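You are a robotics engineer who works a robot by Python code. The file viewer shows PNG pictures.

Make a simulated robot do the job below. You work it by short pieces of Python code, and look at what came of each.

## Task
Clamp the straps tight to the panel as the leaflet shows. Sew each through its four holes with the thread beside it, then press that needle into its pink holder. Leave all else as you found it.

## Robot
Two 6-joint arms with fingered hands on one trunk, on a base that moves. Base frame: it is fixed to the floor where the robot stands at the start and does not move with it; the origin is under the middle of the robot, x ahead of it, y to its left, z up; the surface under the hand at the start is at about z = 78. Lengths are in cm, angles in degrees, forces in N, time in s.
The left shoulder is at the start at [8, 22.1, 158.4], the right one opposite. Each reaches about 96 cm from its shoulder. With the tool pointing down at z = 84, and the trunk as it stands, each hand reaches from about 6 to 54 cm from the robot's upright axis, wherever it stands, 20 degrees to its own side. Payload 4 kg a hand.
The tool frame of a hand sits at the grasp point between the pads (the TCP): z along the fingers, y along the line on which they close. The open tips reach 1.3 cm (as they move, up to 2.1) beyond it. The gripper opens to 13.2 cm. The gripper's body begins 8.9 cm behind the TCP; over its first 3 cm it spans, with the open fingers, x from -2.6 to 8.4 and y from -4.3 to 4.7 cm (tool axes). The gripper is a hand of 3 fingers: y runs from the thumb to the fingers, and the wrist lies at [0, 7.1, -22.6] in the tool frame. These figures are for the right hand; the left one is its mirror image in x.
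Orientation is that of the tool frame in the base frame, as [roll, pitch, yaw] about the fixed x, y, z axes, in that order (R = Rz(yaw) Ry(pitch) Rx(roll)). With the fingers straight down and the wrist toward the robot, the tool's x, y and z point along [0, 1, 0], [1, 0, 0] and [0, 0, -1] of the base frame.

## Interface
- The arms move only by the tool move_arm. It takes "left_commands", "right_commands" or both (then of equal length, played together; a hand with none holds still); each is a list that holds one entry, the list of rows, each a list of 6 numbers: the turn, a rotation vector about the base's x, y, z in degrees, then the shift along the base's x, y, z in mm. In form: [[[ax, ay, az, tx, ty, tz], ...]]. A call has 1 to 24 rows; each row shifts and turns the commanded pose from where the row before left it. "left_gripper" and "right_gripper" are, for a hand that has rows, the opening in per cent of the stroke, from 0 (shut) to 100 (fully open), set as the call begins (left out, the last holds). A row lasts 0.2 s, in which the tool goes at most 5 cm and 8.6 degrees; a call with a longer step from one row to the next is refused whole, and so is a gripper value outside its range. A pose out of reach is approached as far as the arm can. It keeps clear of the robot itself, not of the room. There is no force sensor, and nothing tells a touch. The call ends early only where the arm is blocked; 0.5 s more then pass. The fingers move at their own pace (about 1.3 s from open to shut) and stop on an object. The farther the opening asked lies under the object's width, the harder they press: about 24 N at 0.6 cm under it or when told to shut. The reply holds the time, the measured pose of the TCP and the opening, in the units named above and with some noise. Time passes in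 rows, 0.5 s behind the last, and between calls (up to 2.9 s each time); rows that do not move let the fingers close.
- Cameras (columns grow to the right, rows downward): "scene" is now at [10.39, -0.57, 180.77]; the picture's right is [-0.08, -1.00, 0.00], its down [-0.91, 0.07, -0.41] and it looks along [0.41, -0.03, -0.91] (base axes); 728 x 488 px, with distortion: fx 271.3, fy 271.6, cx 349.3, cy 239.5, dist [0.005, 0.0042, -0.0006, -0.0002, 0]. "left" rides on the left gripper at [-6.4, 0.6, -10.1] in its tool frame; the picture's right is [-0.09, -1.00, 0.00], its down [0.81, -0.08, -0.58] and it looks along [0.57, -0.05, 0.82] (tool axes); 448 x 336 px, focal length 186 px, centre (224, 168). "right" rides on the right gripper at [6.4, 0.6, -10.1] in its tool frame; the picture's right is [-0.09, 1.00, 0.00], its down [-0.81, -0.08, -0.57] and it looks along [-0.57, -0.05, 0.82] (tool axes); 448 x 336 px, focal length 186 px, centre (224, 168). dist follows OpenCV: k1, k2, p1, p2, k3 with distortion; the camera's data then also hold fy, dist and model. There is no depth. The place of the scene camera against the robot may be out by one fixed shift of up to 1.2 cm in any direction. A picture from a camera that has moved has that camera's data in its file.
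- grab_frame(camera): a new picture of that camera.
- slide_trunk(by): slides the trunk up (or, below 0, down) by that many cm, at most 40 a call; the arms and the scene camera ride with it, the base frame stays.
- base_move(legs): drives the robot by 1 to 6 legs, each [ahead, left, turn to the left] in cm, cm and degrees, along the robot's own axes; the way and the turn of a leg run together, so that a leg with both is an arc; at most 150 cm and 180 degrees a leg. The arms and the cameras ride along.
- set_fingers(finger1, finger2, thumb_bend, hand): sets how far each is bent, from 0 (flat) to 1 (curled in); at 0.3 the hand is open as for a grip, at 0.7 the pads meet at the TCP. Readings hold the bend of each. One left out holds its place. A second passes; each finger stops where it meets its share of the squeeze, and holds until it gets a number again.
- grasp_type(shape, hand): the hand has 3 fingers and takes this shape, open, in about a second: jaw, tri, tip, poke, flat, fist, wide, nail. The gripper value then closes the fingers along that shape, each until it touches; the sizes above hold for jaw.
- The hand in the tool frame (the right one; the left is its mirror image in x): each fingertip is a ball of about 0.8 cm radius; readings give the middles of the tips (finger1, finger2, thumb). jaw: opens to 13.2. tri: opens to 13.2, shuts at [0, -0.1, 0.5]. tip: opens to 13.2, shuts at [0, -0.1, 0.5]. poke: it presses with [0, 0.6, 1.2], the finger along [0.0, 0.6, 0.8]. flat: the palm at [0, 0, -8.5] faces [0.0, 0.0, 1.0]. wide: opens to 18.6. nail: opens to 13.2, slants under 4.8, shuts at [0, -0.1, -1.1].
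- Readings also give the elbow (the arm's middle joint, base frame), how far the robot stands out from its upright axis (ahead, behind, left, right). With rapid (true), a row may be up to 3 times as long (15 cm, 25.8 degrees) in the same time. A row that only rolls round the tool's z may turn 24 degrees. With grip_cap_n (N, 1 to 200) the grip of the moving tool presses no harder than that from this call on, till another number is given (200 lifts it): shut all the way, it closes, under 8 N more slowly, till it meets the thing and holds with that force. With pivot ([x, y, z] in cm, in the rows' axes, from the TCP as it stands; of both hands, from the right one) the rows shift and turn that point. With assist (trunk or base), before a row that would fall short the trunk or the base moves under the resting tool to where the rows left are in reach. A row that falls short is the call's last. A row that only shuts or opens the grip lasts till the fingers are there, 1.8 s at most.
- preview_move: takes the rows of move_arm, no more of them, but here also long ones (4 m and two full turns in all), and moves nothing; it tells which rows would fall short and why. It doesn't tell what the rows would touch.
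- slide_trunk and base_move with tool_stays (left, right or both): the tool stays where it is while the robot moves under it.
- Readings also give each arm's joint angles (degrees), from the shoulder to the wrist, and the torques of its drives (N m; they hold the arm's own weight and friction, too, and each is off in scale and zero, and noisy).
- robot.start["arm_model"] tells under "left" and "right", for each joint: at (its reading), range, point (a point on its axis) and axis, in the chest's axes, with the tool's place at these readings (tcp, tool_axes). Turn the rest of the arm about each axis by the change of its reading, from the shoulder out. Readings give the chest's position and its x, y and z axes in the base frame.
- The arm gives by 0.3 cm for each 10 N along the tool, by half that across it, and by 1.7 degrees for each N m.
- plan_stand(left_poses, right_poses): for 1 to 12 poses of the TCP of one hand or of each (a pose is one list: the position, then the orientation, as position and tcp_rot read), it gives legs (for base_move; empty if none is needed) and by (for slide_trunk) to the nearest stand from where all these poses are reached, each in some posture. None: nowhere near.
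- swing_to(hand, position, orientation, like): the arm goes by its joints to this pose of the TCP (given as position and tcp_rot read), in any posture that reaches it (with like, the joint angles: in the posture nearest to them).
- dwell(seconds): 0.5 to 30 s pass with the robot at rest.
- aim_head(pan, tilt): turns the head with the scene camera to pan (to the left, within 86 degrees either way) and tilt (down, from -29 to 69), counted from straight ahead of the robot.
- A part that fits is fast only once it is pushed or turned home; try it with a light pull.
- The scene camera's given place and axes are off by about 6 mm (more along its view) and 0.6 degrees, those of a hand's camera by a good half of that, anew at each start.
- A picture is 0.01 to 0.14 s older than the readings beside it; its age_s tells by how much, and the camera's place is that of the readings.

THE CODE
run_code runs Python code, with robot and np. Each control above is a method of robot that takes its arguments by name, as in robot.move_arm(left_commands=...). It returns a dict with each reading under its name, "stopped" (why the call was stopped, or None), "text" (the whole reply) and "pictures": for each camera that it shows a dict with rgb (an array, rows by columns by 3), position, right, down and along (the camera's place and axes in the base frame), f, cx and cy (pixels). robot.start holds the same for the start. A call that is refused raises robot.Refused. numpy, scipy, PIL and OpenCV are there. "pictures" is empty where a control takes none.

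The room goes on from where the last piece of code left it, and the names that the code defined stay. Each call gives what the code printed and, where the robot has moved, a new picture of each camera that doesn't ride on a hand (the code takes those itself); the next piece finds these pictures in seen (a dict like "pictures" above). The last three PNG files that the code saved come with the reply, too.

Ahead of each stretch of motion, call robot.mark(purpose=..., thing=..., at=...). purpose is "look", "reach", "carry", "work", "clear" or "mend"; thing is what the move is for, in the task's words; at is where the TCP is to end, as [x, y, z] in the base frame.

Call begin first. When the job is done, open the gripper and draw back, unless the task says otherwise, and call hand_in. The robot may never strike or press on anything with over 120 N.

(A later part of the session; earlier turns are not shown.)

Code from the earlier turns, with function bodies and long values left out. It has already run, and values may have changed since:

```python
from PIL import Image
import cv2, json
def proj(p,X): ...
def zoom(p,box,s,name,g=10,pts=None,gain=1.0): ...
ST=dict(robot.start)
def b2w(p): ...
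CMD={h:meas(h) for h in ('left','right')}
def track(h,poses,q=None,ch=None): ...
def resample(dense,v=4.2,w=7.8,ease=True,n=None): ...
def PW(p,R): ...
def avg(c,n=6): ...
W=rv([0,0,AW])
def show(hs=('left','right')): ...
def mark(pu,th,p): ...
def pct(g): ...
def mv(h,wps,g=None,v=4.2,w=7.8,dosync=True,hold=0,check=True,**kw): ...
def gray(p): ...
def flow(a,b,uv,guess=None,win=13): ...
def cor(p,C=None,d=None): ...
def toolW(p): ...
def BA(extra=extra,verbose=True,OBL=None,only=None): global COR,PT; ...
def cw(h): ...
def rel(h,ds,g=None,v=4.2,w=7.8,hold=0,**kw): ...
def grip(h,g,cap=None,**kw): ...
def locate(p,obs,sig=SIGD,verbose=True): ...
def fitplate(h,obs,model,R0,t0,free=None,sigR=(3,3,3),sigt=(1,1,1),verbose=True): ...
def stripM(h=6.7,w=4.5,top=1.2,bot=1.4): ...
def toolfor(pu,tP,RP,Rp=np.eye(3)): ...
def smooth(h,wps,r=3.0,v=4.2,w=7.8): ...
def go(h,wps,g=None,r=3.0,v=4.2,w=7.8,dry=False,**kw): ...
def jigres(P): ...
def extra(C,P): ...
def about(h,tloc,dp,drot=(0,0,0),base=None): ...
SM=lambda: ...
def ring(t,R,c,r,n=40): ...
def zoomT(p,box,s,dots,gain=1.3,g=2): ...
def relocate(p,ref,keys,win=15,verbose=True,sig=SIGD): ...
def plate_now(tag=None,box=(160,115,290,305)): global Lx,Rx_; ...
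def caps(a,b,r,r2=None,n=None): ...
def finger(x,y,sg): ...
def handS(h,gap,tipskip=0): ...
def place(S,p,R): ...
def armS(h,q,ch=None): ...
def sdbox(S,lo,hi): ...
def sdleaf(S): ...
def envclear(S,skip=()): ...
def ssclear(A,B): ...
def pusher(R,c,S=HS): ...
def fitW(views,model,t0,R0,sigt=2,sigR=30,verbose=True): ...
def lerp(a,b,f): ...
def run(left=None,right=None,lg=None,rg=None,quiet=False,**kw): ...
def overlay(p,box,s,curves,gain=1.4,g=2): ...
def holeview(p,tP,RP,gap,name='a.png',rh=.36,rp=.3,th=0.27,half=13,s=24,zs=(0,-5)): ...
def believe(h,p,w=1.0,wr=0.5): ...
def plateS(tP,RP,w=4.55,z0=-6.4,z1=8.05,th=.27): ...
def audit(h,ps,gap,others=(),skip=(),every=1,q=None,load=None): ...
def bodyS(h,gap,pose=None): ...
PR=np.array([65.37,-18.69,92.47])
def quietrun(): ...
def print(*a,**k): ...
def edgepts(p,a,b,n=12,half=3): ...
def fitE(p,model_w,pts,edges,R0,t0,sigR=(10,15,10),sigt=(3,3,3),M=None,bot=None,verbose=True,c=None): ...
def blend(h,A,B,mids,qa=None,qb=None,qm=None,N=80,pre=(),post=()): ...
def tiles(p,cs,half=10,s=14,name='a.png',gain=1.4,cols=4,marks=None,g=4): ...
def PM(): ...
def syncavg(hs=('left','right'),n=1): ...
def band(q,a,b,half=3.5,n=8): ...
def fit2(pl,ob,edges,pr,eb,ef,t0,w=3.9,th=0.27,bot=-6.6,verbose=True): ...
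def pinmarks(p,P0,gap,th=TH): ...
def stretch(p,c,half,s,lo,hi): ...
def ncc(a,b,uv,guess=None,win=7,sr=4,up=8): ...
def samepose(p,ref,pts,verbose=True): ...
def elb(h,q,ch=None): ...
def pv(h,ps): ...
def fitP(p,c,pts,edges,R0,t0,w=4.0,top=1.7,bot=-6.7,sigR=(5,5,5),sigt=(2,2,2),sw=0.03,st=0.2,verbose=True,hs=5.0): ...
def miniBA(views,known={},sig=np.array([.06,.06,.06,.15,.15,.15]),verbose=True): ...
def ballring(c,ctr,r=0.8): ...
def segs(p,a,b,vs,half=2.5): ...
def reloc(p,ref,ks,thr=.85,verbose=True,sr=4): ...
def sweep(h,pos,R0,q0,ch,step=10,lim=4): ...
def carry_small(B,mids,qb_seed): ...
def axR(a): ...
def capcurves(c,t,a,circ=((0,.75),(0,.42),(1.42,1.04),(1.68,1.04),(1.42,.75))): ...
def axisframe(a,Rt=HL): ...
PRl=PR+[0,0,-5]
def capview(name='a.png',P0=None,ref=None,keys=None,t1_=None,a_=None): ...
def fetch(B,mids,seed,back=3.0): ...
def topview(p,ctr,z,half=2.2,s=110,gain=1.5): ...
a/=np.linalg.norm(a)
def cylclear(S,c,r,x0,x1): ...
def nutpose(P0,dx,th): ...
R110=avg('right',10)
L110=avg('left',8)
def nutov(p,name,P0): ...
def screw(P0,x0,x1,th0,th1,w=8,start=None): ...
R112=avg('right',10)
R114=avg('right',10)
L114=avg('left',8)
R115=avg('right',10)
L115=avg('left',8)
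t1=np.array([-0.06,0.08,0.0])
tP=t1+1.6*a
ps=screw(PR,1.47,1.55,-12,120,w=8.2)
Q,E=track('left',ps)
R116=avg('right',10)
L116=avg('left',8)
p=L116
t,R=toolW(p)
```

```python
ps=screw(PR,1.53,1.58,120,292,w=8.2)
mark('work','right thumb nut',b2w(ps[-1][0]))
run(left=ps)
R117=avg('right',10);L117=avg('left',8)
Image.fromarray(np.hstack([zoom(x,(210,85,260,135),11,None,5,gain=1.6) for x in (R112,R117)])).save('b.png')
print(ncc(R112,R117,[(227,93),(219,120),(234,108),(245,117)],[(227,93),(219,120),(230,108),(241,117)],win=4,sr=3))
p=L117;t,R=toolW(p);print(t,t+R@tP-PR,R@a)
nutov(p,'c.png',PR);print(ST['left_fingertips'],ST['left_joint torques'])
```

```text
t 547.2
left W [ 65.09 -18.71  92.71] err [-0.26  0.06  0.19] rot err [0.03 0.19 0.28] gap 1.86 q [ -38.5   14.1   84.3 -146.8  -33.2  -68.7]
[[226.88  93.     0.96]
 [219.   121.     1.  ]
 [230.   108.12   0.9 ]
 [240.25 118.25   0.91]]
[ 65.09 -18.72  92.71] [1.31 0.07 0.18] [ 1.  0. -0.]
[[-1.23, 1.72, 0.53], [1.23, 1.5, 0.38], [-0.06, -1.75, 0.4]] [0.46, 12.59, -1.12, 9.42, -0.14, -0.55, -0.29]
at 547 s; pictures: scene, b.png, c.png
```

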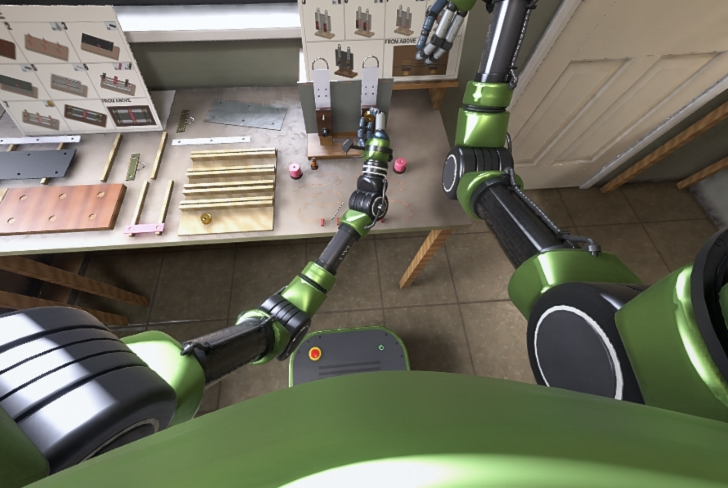

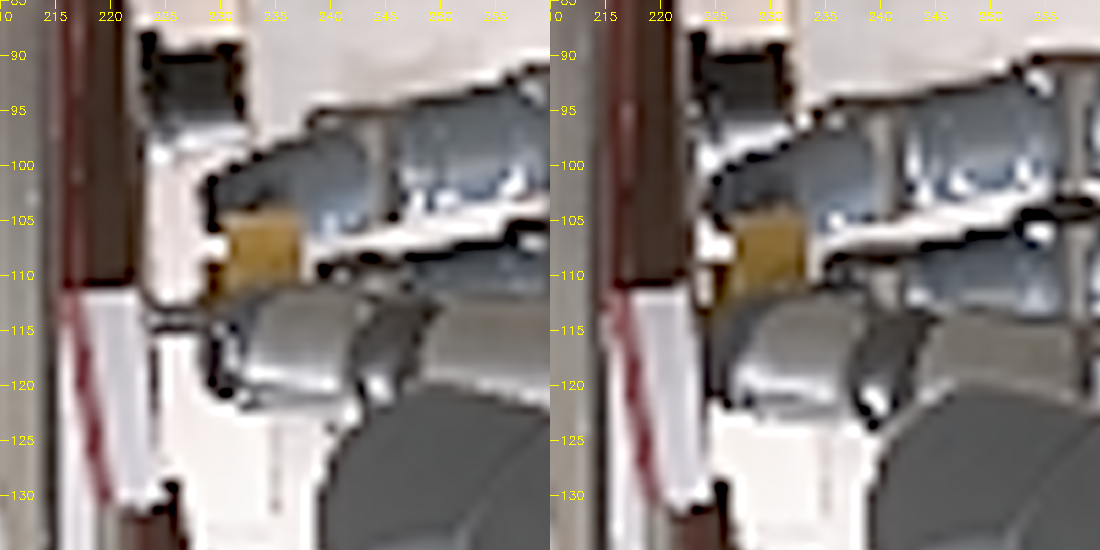

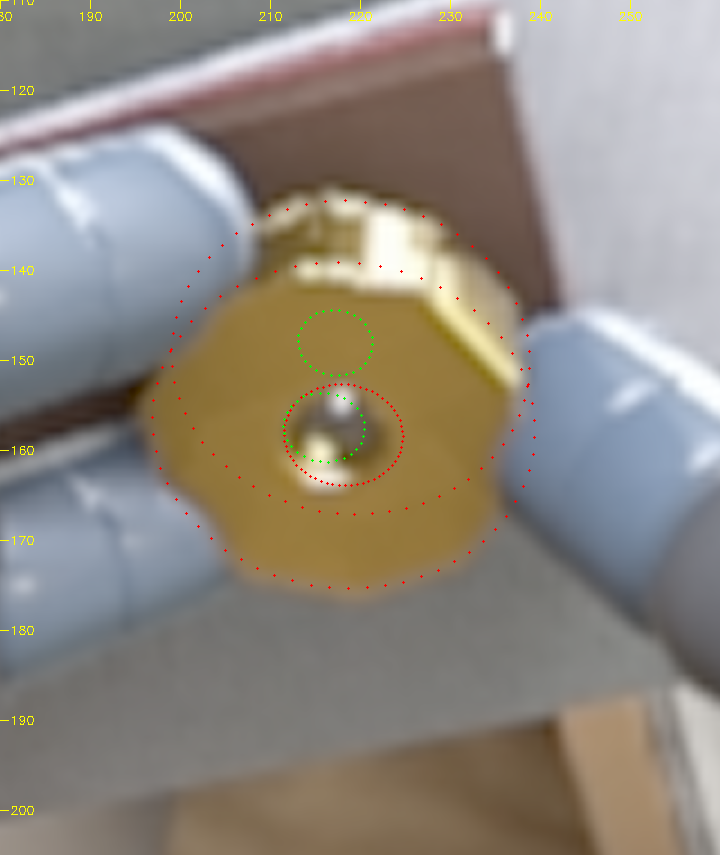

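```python
def regrip_path(P0,x0,th0,th1,x1,back=1.5,w=20):
    den=[]
    for f in np.linspace(0,1,200):
        th=th0+(th1-th0)*(3*f**2-2*f**3)
        b=min(1,f/.16,(1-f)/.22);b=np.sin(b*np.pi/2)
        den.append(PW(*nutpose(P0,x0+(x1-x0)*f-back*b,th)))
    return resample(den,v=.9,w=w)
t1=np.array([-0.06,0.12,0.0]);tP=t1+1.6*a
ps=[PW(*nutpose(PR,1.35,292))]+regrip_path(PR,1.35,292,4,1.3)
H=handS('left',3.3)
for p_,R_ in ps:
    S=place(H,b2w(p_),W.T@R_);print(b2w(p_).round(2),round(cylclear(S,PRl,.8,65.0,66.7),2),round(cylclear(S,PR,1.42,65.1,66.1),2),end=' | ')
print(len(ps));Q,E=track('left',ps);print(Q[::3].round(0))
```

```text
[ 65.12 -18.79  92.56] 0.12 0.36 | [ 64.7  -18.79  92.56] 0.4 0.36 | [ 63.85 -18.78  92.57] 1.0 0.55 | [ 63.61 -18.74  92.6 ] 1.32 0.68 | [ 63.61 -18.7   92.6 ] 1.06 0.69 | [ 63.61 -18.65  92.6 ] 1.27 0.69 | [ 63.61 -18.61  92.58] 1.87 0.69 | [ 63.6  -18.58  92.55] 2.66 0.69 | [ 63.6  -18.56  92.51] 3.49 0.69 | [ 63.6  -18.56  92.46] 2.94 0.69 | [ 63.6  -18.57  92.42] 2.12 0.7 | [ 63.59 -18.59  92.38] 1.42 0.7 | [ 63.59 -18.62  92.35] 1.01 0.7 | [ 63.59 -18.66  92.34] 1.13 0.7 | [ 63.59 -18.71  92.34] 1.69 0.7 | [ 63.59 -18.75  92.35] 2.45 0.7 | [ 63.84 -18.78  92.37] 3.23 0.55 | [ 64.65 -18.8   92.4 ] 3.07 0.36 | [ 65.07 -18.81  92.4 ] 3.01 0.36 | 19
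[[ -38.   15.   83. -148.  -33.  -67.]
 [ -42.   16.   81. -134.  -52.  -58.]
 [ -46.   21.   78. -105.  -78.  -29.]
 [ -46.   23.   87.  -70.  -87.    2.]
 [ -42.   19.   98.  -34.  -77.   34.]
 [ -37.   13.  102.   -5.  -47.   63.]
 [ -34.   12.   97.   13.  -22.   75.]]
at 547 s; pictures: none, as the robot has not moved
```

```python
mark('work','right thumb nut',b2w(ps[-1][0]))
run(left=ps,lg=pct(3.2),rapid=True)
L118=avg('left',8);R118=avg('right',10)
nutov(L118,'c.png',PR)
Image.fromarray(np.hstack([zoom(x,(210,85,260,135),11,None,5,gain=1.6) for x in (R115,R118)])).save('b.png')
```

```text
t 551.7
left W [ 65.21 -18.54  92.39] err [ 0.14  0.27 -0.01] rot err [0.02 0.13 0.1 ] gap 3.25 q [-34.4  11.5  98.1  12.  -22.3  75.5]
at 552 s; pictures: scene, c.png, b.png
```

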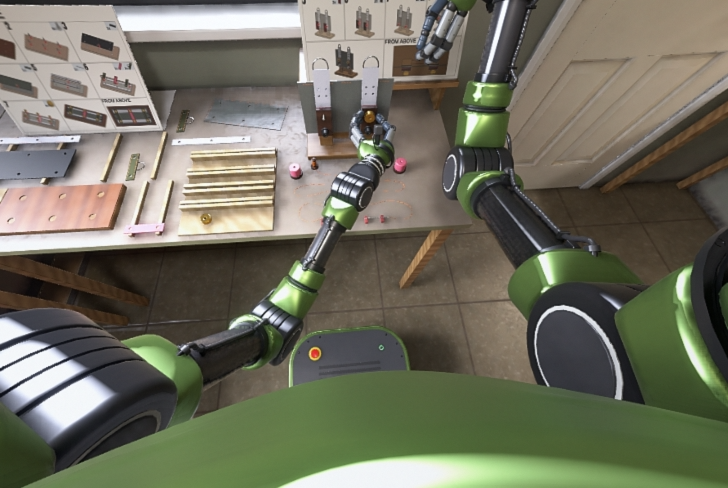

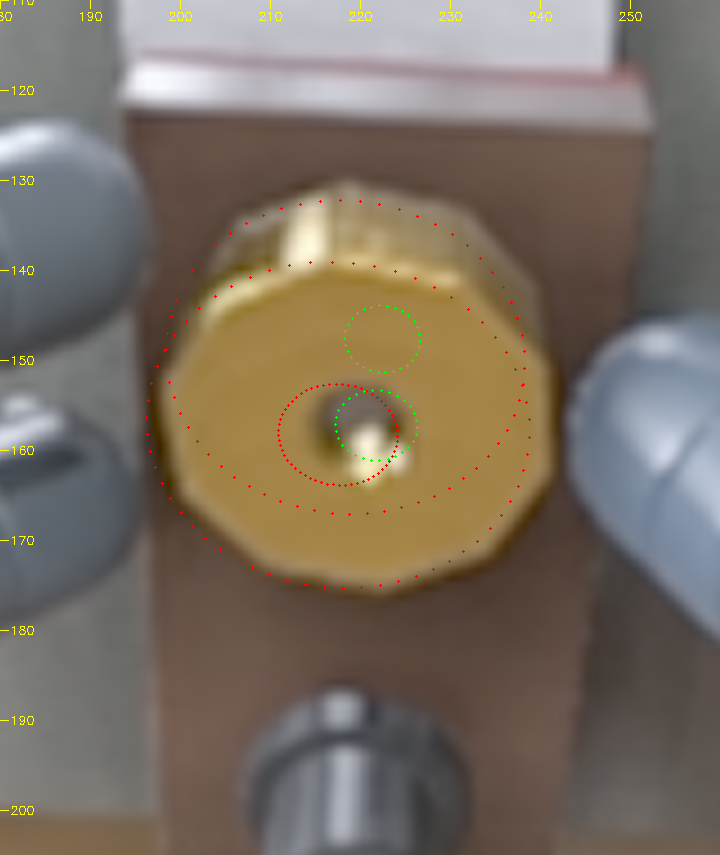

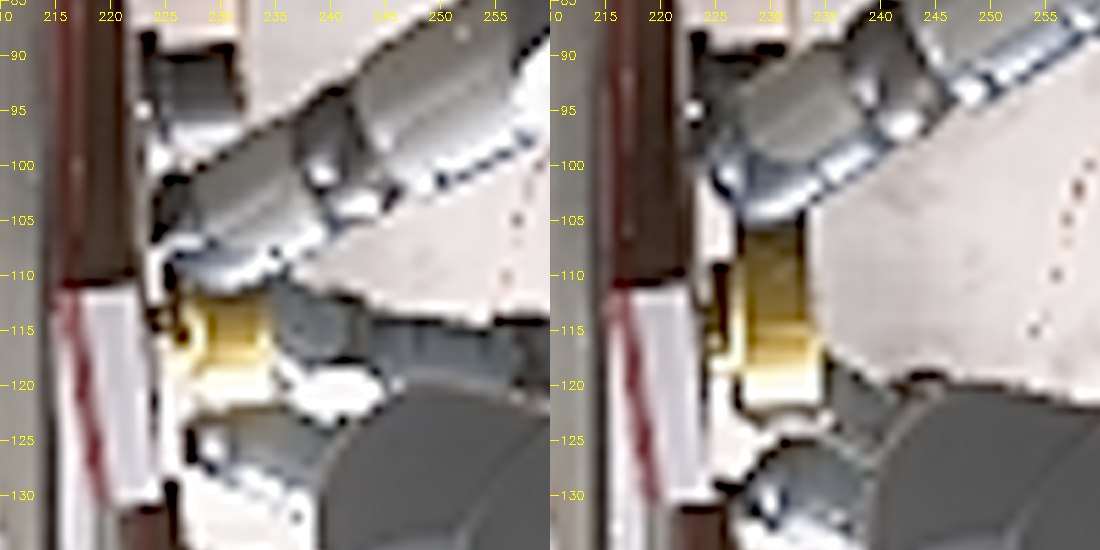

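```python
PRc=PR+[0,-.13,-.03]
mark('work','right thumb nut',nutpose(PRc,1.35,4)[0])
run(left=[PW(*nutpose(PRc,1.3,4))]*3,lg=0,grip_cap_n=22,quiet=True);print(ST['left_fingertips'],ST['left_joint torques'])
L119=avg('left',8)
ps=screw(PRc,1.32,1.4,4,148,w=8.2)
run(left=ps)
R120=avg('right',10);L120=avg('left',8)
Image.fromarray(np.hstack([zoom(x,(210,85,260,135),11,None,5,gain=1.6) for x in (R118,R120)])).save('b.png')
Image.fromarray(np.hstack([zoom(x,(185,120,255,190),8,None,10,gain=1.8) for x in (L119,L120)])).save('c.png')
print(ST['left_fingertips'],ST['left_joint torques'])
```

```text
[[-1.2, 1.98, 0.47], [1.23, 1.65, 0.37], [-0.09, -1.66, 0.27]] [-0.75, 12.51, -0.53, 9.92, 0.01, 1.29, -0.26]
t 557.8
left W [ 65.3  -18.35  92.57] err [0.12 0.34 0.15] rot err [-0.01  0.14  0.24] gap 2.03 q [-44.9  23.7  86.  -67.7 -85.7   3.5]
[[-1.17, 1.81, 0.52], [1.22, 1.42, 0.42], [-0.09, -1.66, 0.27]] [-3.64, 17.37, -0.82, 9.07, -0.43, 1.64, -0.08]
at 558 s; pictures: scene, b.png, c.png
```

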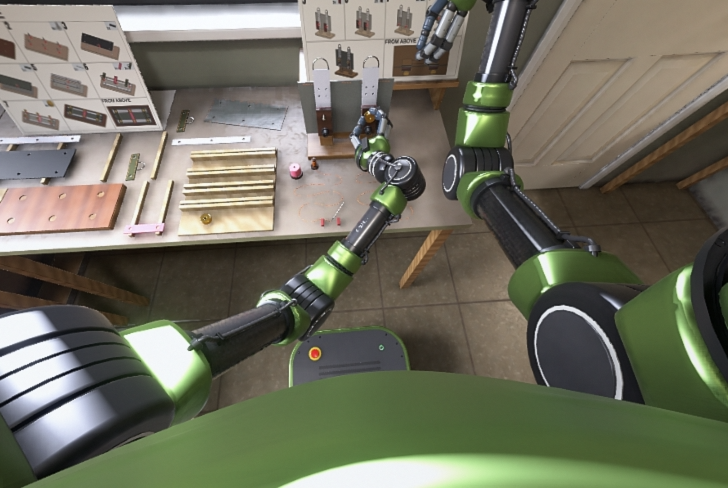

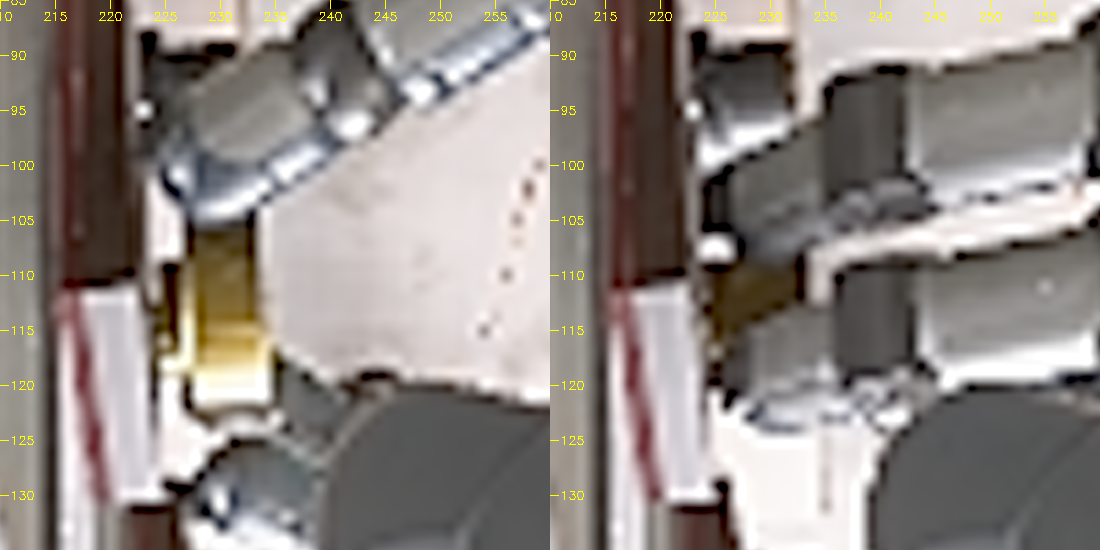

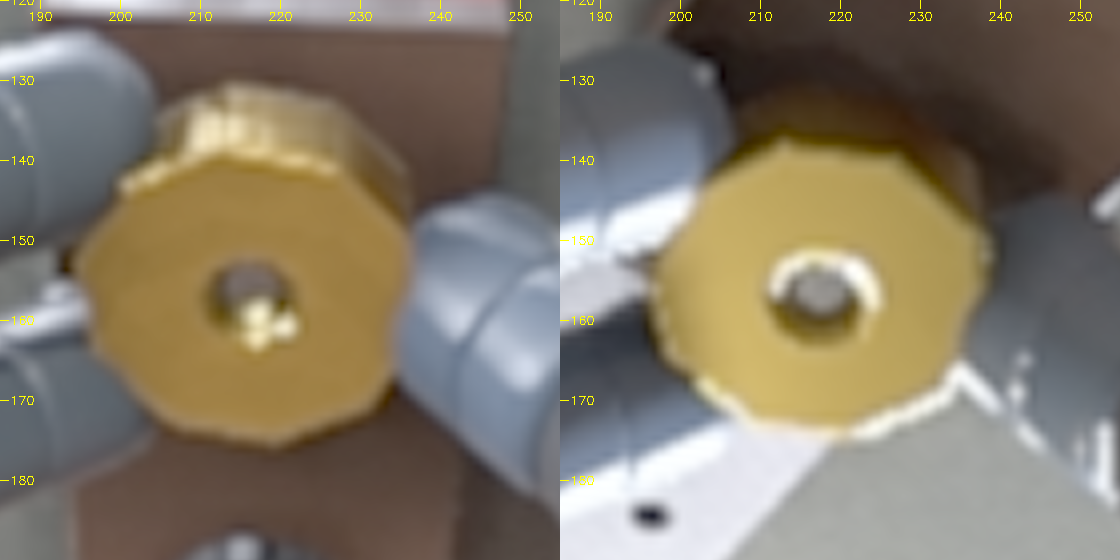

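```python
PRc=PR+[0,0,.02];t1=np.array([-0.09,0.16,0.0]);tP=t1+1.6*a
ps=screw(PRc,1.42,1.5,148,292,w=8.2)
mark('work','right thumb nut',b2w(ps[-1][0]))
run(left=ps)
R121=avg('right',10);L121=avg('left',8)
Image.fromarray(np.hstack([zoom(x,(210,85,260,135),11,None,5,gain=1.6) for x in (R117,R121)])).save('b.png')
Image.fromarray(np.hstack([zoom(x,(185,120,255,190),8,None,10,gain=1.8) for x in (L117,L121)])).save('c.png')
print(ncc(R117,R121,[(227,93),(219,120),(230,108)],win=4,sr=3))
print(ST['left_fingertips'],ST['left_joint torques'])
```

```text
t 562.4
left W [ 65.16 -18.89  92.55] err [-0.12 -0.06 -0.06] rot err [ 0.31  0.05 -0.07] gap 2.05 q [ -38.4   14.2   84.1 -147.5  -33.2  -68.2]
[[227.25  93.12   0.94]
 [219.   119.     0.99]
 [229.88 107.75   0.75]]
[[-1.17, 1.81, 0.52], [1.22, 1.42, 0.42], [-0.09, -1.66, 0.27]] [1.32, 11.7, -0.94, 9.71, -0.13, -1.02, -0.42]
at 563 s; pictures: scene, b.png, c.png
```

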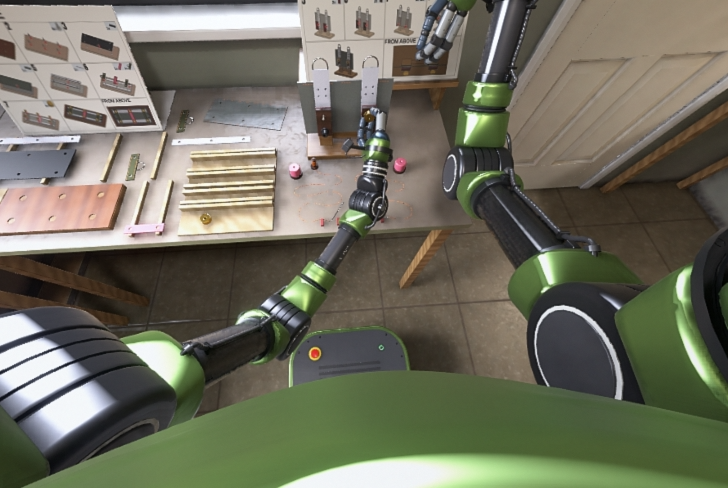

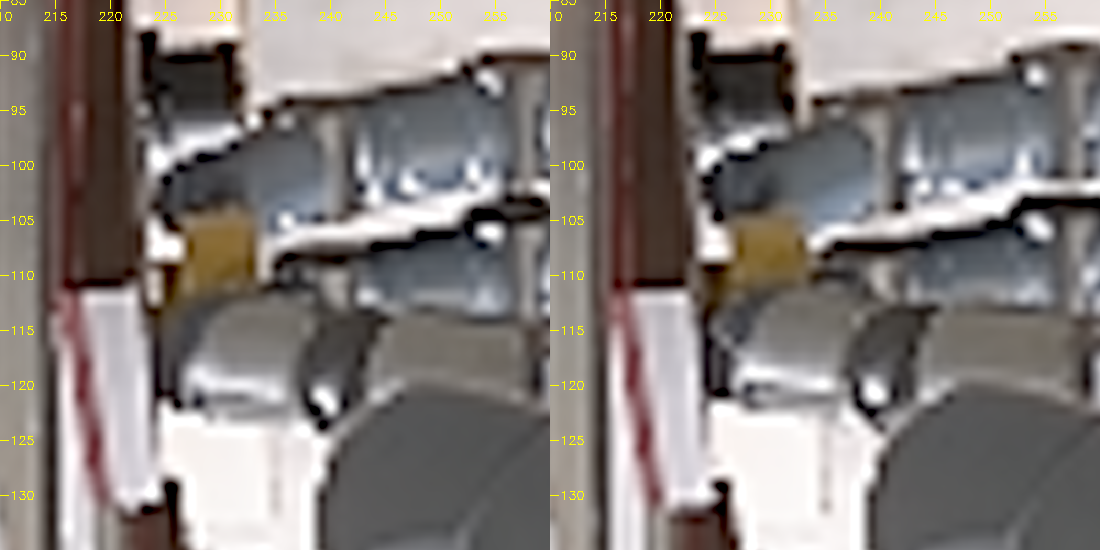

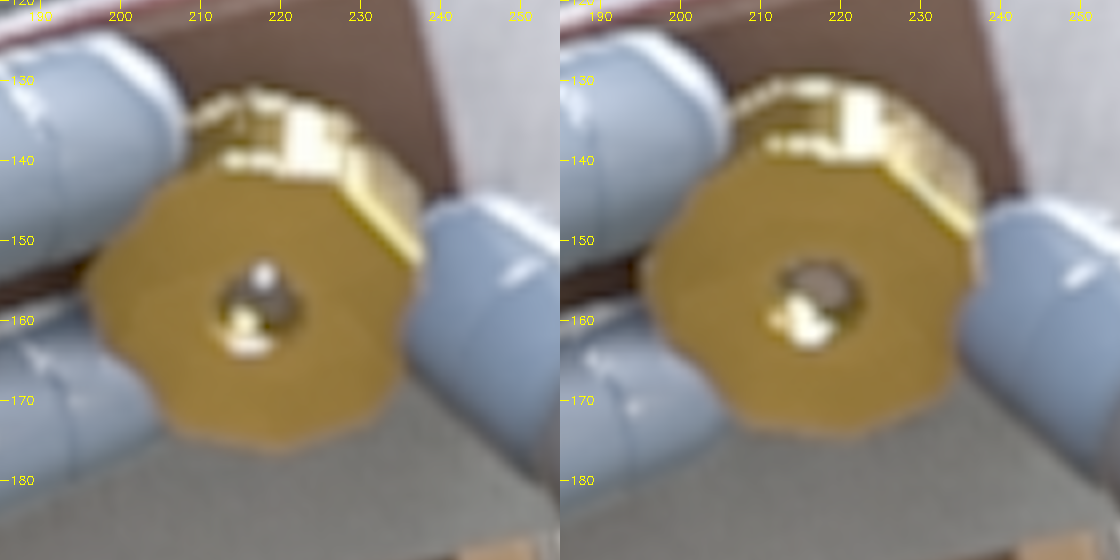

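```python
ps=screw(PRc,1.5,1.5,292,306,w=7)
Q,E=track('left',ps);print(Q.round(0))
mark('work','right thumb nut',b2w(ps[-1][0]))
run(left=ps+[ps[-1]])
R122=avg('right',10);L122=avg('left',8)
Image.fromarray(np.hstack([zoom(x,(210,85,260,135),11,None,5,gain=1.6) for x in (R121,R122)])).save('b.png')
Image.fromarray(np.hstack([zoom(x,(185,120,255,190),8,None,10,gain=1.8) for x in (L121,L122)])).save('c.png')
print(ST['left_fingertips'],ST['left_joint torques'])
```

```text
[[ -38.   15.   84. -150.  -31.  -68.]
 [ -37.   14.   85. -153.  -26.  -71.]
 [ -37.   14.   86. -155.  -23.  -71.]]
t 563.7
left W [ 65.17 -18.97  92.59] err [-0.1  -0.11  0.02] rot err [-0.13  0.17  0.01] gap 2.03 q [ -37.2   13.    86.9 -153.3  -23.1  -73.4]
[[-1.17, 1.81, 0.52], [1.22, 1.42, 0.42], [-0.09, -1.66, 0.27]] [2.22, 10.83, -0.78, 9.32, -0.06, -0.99, -0.55]
at 564 s; pictures: scene, b.png, c.png
```

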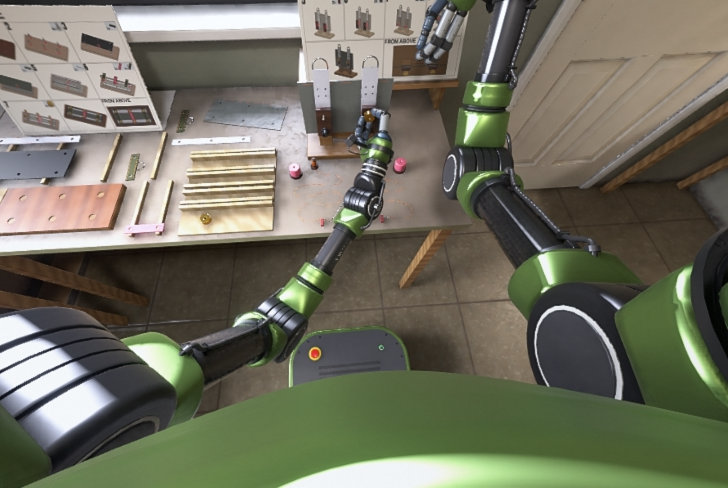

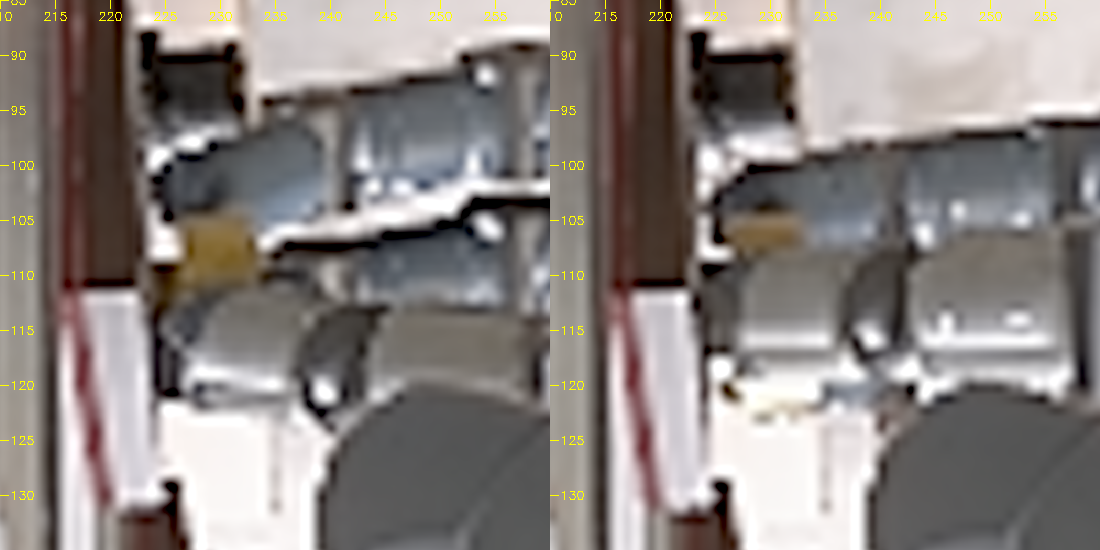

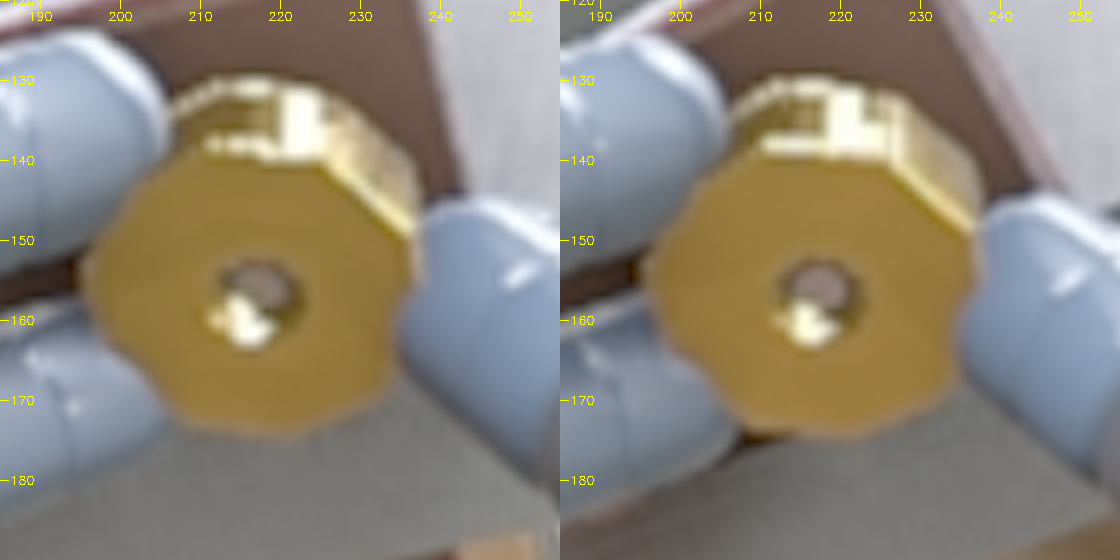

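```python
mark('work','right thumb nut',cw('left')[0]+[-.45,0,0])
rel('left',[(-.45,-0.08,0.04)],hold=1)
R123=avg('right',10);L123=avg('left',8)
Image.fromarray(np.hstack([zoom(x,(210,85,260,135),11,None,5,gain=1.6) for x in (R122,R123)])).save('b.png')
Image.fromarray(np.hstack([zoom(x,(185,120,255,190),8,None,10,gain=1.8) for x in (L122,L123)])).save('c.png')
print(ncc(R122,R123,[(227,93),(219,120),(230,107),(245,113)],win=4,sr=4))
print(ST['left_fingertips'],ST['left_joint torques'])
```

```text
t 564.6
left W [ 65.1  -18.88  92.55] err [ 0.27  0.06 -0.05] rot err [-0.03  0.22  0.15] gap 2.05 q [ -37.3   12.8   87.4 -152.8  -22.8  -74.1]
[[227.62  93.     0.94]
 [219.88 122.12   0.97]
 [230.88 107.     0.91]
 [246.12 113.     0.98]]
[[-1.17, 1.81, 0.52], [1.22, 1.42, 0.42], [-0.09, -1.66, 0.27]] [-1.18, 10.09, -0.94, 10.68, -0.2, -1.27, -0.59]
at 565 s; pictures: scene, b.png, c.png
```

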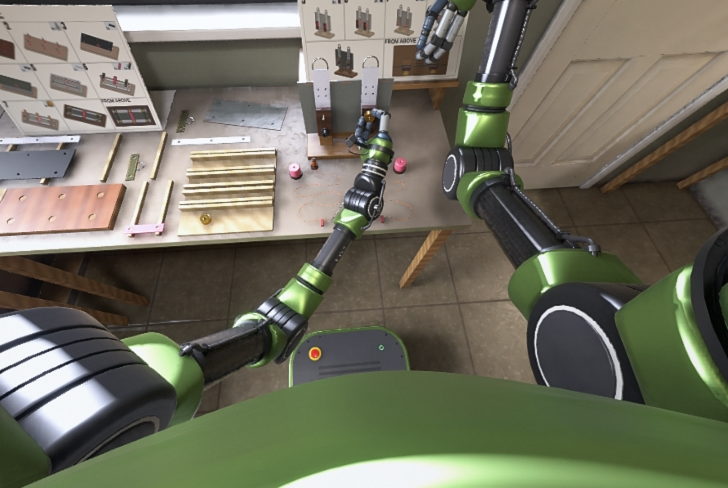

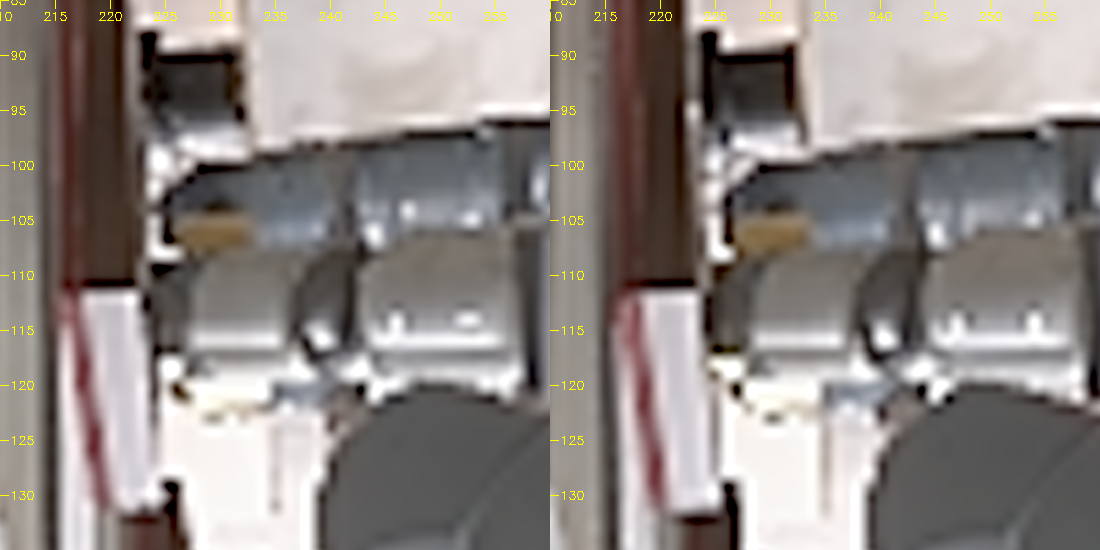

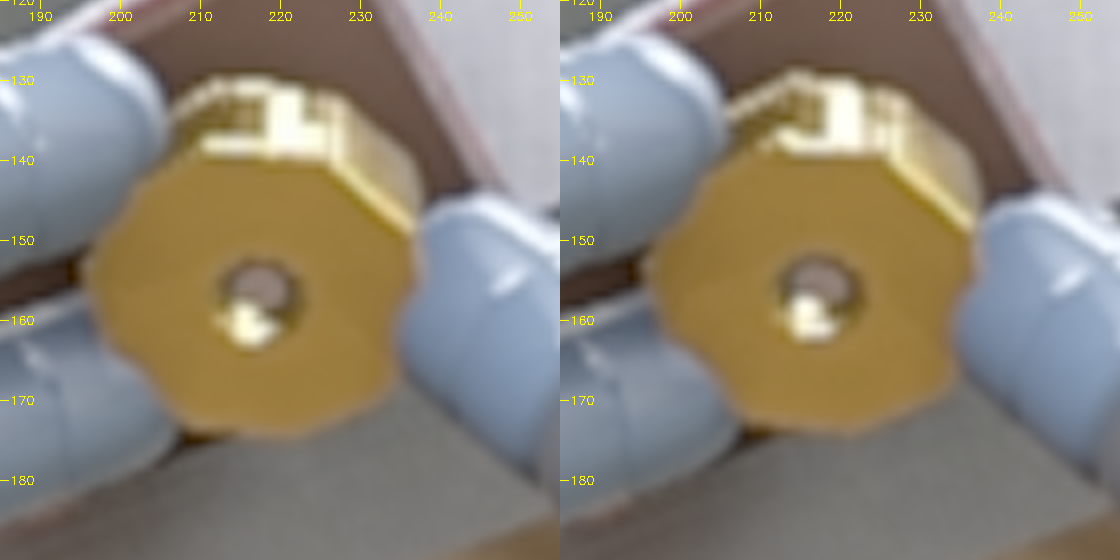

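```python
t1=np.array([-0.06,0.14,0.0]);tP=t1+1.6*a
PRc=PR+[0,-.04,0]
ps=[PW(*nutpose(PRc,1.2,306))]+regrip_path(PRc,1.2,306,13,1.3)
mark('work','right thumb nut',b2w(ps[-1][0]))
run(left=ps,lg=pct(3.2),rapid=True,quiet=True)
L124=avg('left',8);R124=avg('right',10)
run(left=[CMD['left']]*3,lg=0,grip_cap_n=22,quiet=True);print(ST['left_fingertips'],ST['left_joint torques'])
L125=avg('left',8)
run(left=screw(PRc,1.32,1.42,13,175,w=8.2))
R126=avg('right',10);L126=avg('left',8)
Image.fromarray(np.hstack([zoom(x,(210,85,260,135),8,None,5,gain=1.6) for x in (R118,R124,R126)])).save('b.png')
Image.fromarray(np.hstack([zoom(x,(185,120,255,190),6,None,10,gain=1.8) for x in (L124,L125,L126)])).save('c.png')
print(ST['left_fingertips'],ST['left_joint torques'])
print(ncc(R118,R124,[(227,93),(219,120),(230,112)],win=4,sr=3))
```

```text
[[-1.22, 1.61, 0.32], [1.25, 1.51, 0.46], [-0.03, -1.83, 0.3]] [-1.25, 11.9, -1.01, 9.38, 0.0, 1.13, -0.22]
t 576.0
left W [ 65.23 -18.42  92.4 ] err [ 0.03  0.17 -0.11] rot err [-0.14 -0.09 -0.14] gap 2.06 q [-45.6  23.8  81.  -85.  -83.7 -11.1]
[[-1.22, 1.61, 0.32], [1.25, 1.51, 0.46], [-0.03, -1.83, 0.3]] [-1.63, 13.82, -0.38, 8.38, -0.61, 0.16, 0.02]
[[226.75  92.75   0.8 ]
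 [219.   119.88   1.  ]
 [230.   113.38   0.8 ]]
at 576 s; pictures: scene, b.png, c.png
```

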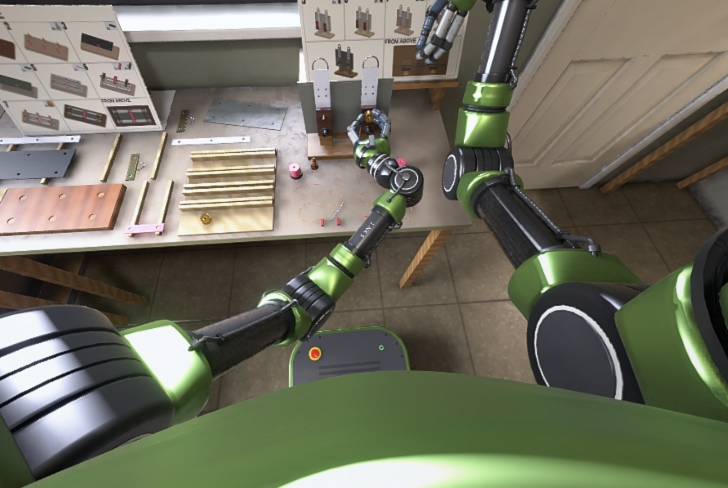

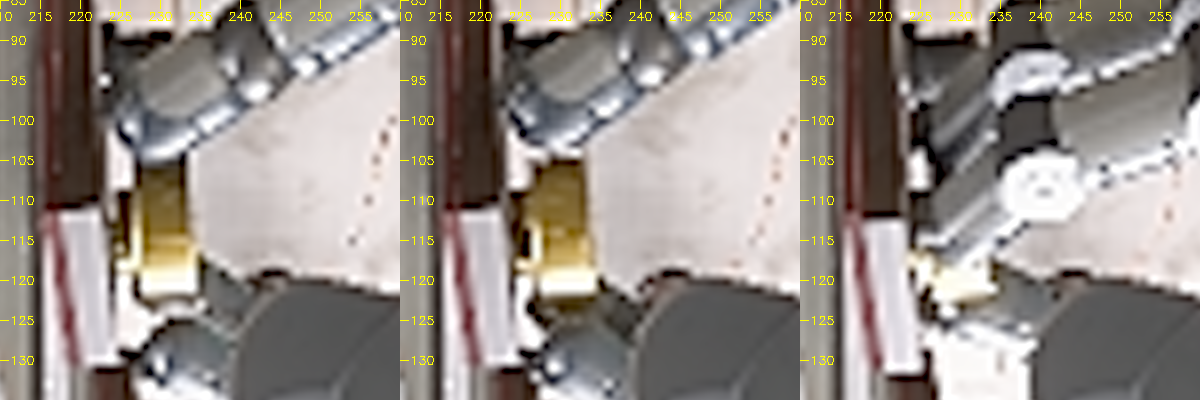

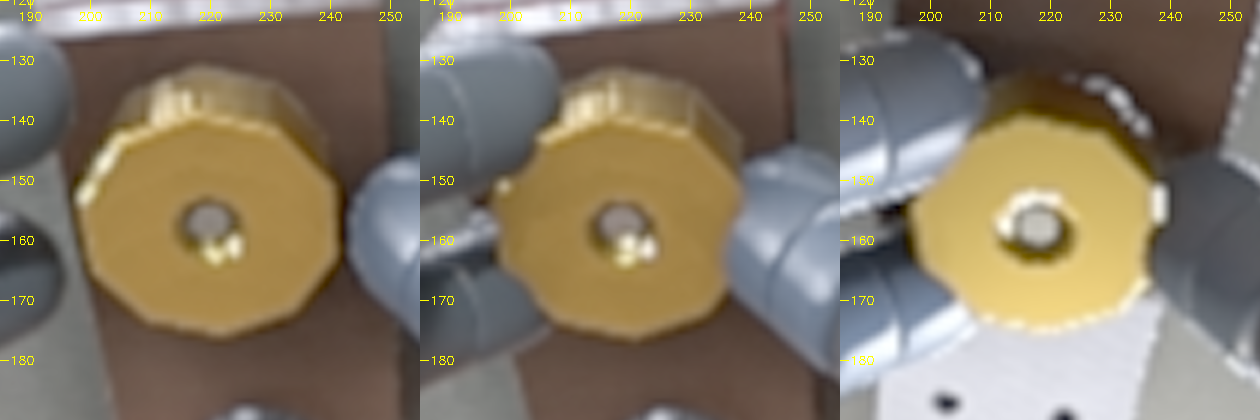

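```python
def edgeu(p,v,u0,u1,ch=2):
    I=np.asarray(p['rgb'],float)[v,u0:u1+1,ch];I=(I/255)**2.2
    lo,hi=I[0],I[-1]
    return u1+.5-np.sum((I-lo)/(hi-lo))
for nm,p in (('118',R118),('124',R124)):
    print(nm,[round(edgeu(p,v,230,237),2) for v in range(106,115)],'post',[round(edgeu(p,v,192,202),2) for v in (90,95,100,105)],'plate',[round(edgeu(p,v,220,225),2) for v in (75,78,81,84,104,105,106)])
Image.fromarray(np.hstack([zoom(x,(205,95,245,135),14,None,5,gain=1.6) for x in (R118,R124)])).save('b.png')
Image.fromarray(np.hstack([zoom(x,(208,146,232,170),16,None,4,gain=1.3) for x in (L115,L118,L124)])).save('c.png')
Image.fromarray(zoom(R124,(0,0,140,130),7,None,10,gain=1.6)).save('a.png')
```

```text
118 [np.float64(233.44), np.float64(232.98), np.float64(233.17), np.float64(233.15), np.float64(233.57), np.float64(233.51), np.float64(234.21), np.float64(233.82), np.float64(234.1)] post [np.float64(196.08), np.float64(196.16), np.float64(195.46), np.float64(195.36)] plate [np.float64(222.69), np.float64(221.27), np.float64(221.15), np.float64(221.42), np.float64(223.69), np.float64(223.58), np.float64(223.5)]
124 [np.float64(233.35), np.float64(233.33), np.float64(233.3), np.float64(233.2), np.float64(233.66), np.float64(233.47), np.float64(234.04), np.float64(233.68), np.float64(234.26)] post [np.float64(196.21), np.float64(196.11), np.float64(195.52), np.float64(195.33)] plate [np.float64(222.38), np.float64(221.31), np.float64(221.27), np.float64(221.38), np.float64(223.52), np.float64(223.56), np.float64(223.58)]
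at 576 s; pictures: b.png, c.png, a.png
```

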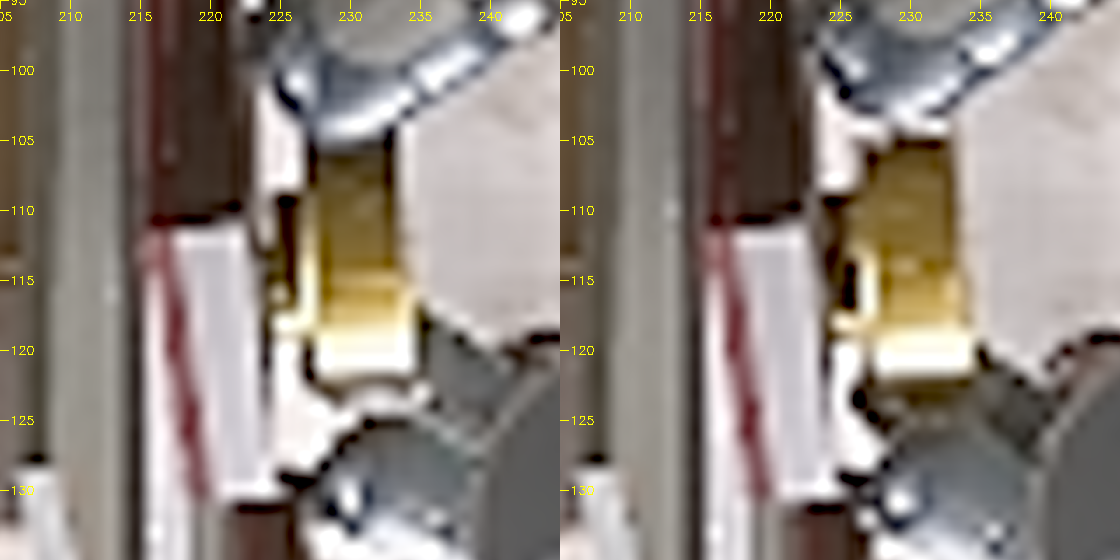

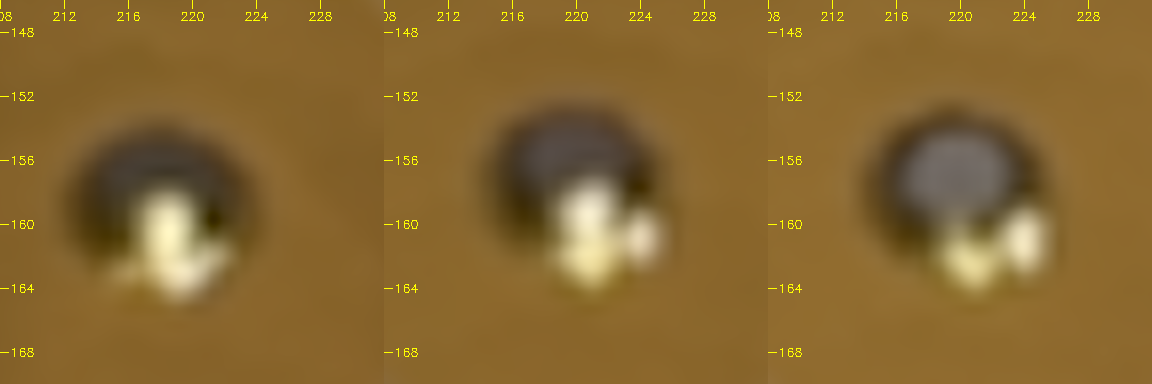

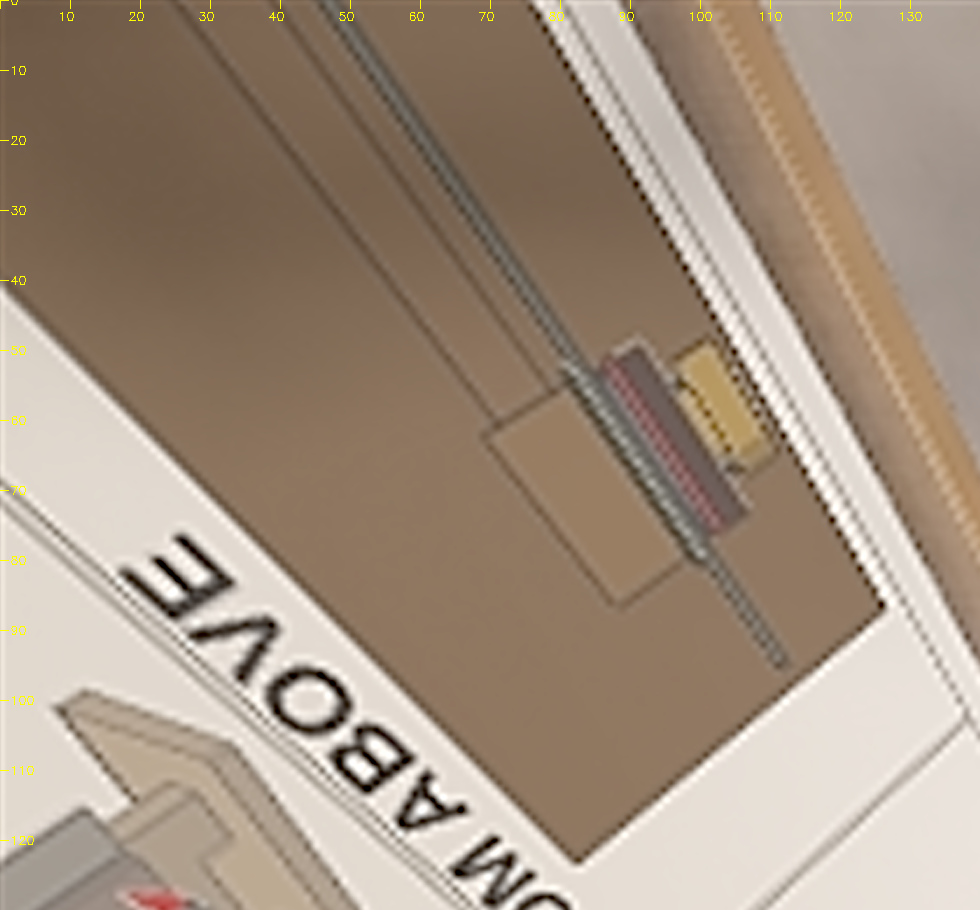

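```python
t1=np.array([-0.06,0.10,0.0]);tP=t1+1.6*a
mark('work','right thumb nut',nutpose(PRc,1.45,301)[0])
run(left=screw(PRc,1.42,1.47,175,301,w=8.2))
R127=avg('right',10);L127=avg('left',8)
Image.fromarray(np.hstack([zoom(x,(210,85,260,135),11,None,5,gain=1.6) for x in (R122,R127)])).save('b.png')
Image.fromarray(np.hstack([zoom(x,(185,120,255,190),6,None,10,gain=1.8) for x in (L125,L126,L127)])).save('c.png')
print(ST['left_fingertips'],ST['left_joint torques'])
```

```text
t 580.2
left W [ 65.24 -18.43  92.58] err [-0.01  0.4   0.06] rot err [-0.72 -0.46  0.01] gap 1.99 q [ -37.2   13.3   85.7 -152.7  -27.7  -69.7]
[[-1.17, 1.34, 0.4], [1.22, 1.71, 0.44], [0.06, -1.86, 0.3]] [-1.93, 9.37, -0.37, 6.95, 0.1, 0.75, -0.06]
at 581 s; pictures: scene, b.png, c.png
```

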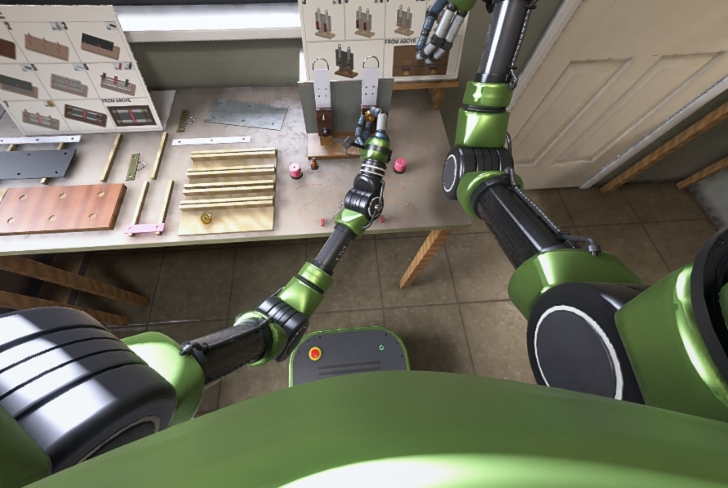

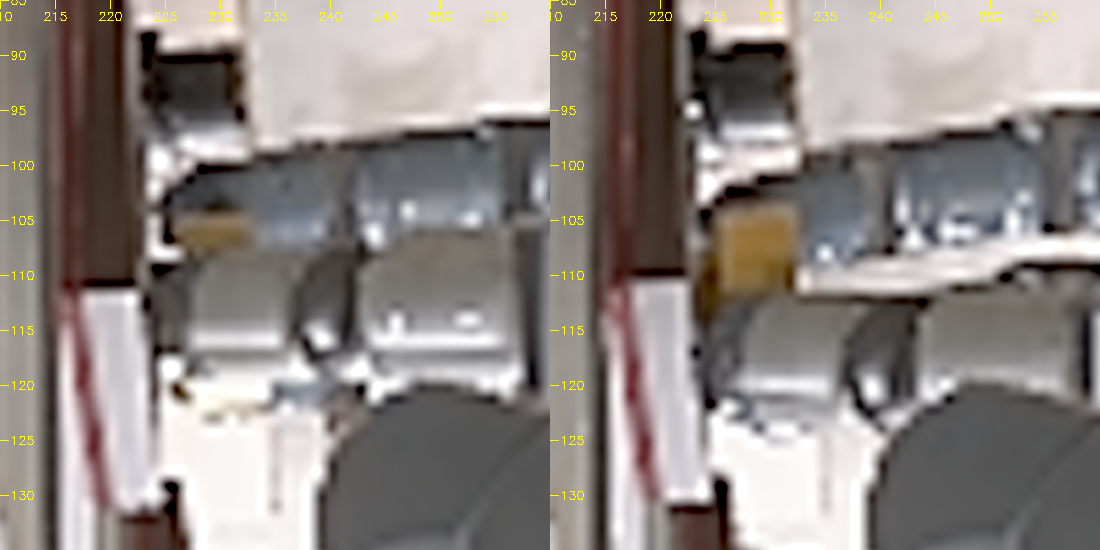

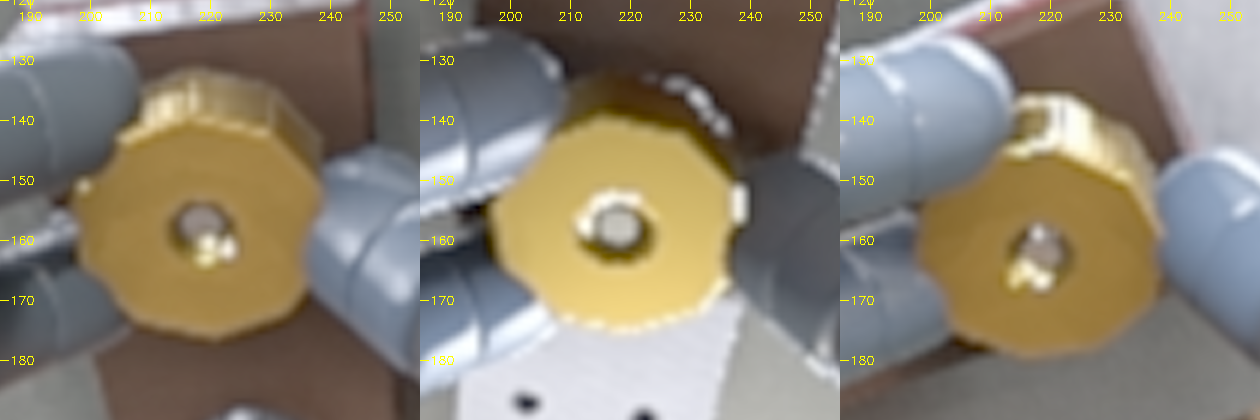

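```python
def faceview(p,c,half=2.2,s=100):
    g=np.arange(-half,half,1/s);Y,Z=np.meshgrid(c[1]-g,c[2]-g);P=np.stack([np.full_like(Y,c[0]),Y,Z],-1).reshape(-1,3)
    uv=proj(cor(p),P).reshape(Y.shape+(2,)).astype(np.float32)
    im=cv2.remap(np.asarray(p['rgb'],np.float32),uv[...,0],uv[...,1],cv2.INTER_CUBIC)
    return (255*(np.clip(im,0,255)/255)**(1/1.5)).astype(np.uint8)
Image.fromarray(np.hstack([faceview(x,[65.2,PR[1],PR[2]]) for x in (L124,L126,L127)])).save('a.png')
```

```text
at 581 s; pictures: a.png
```

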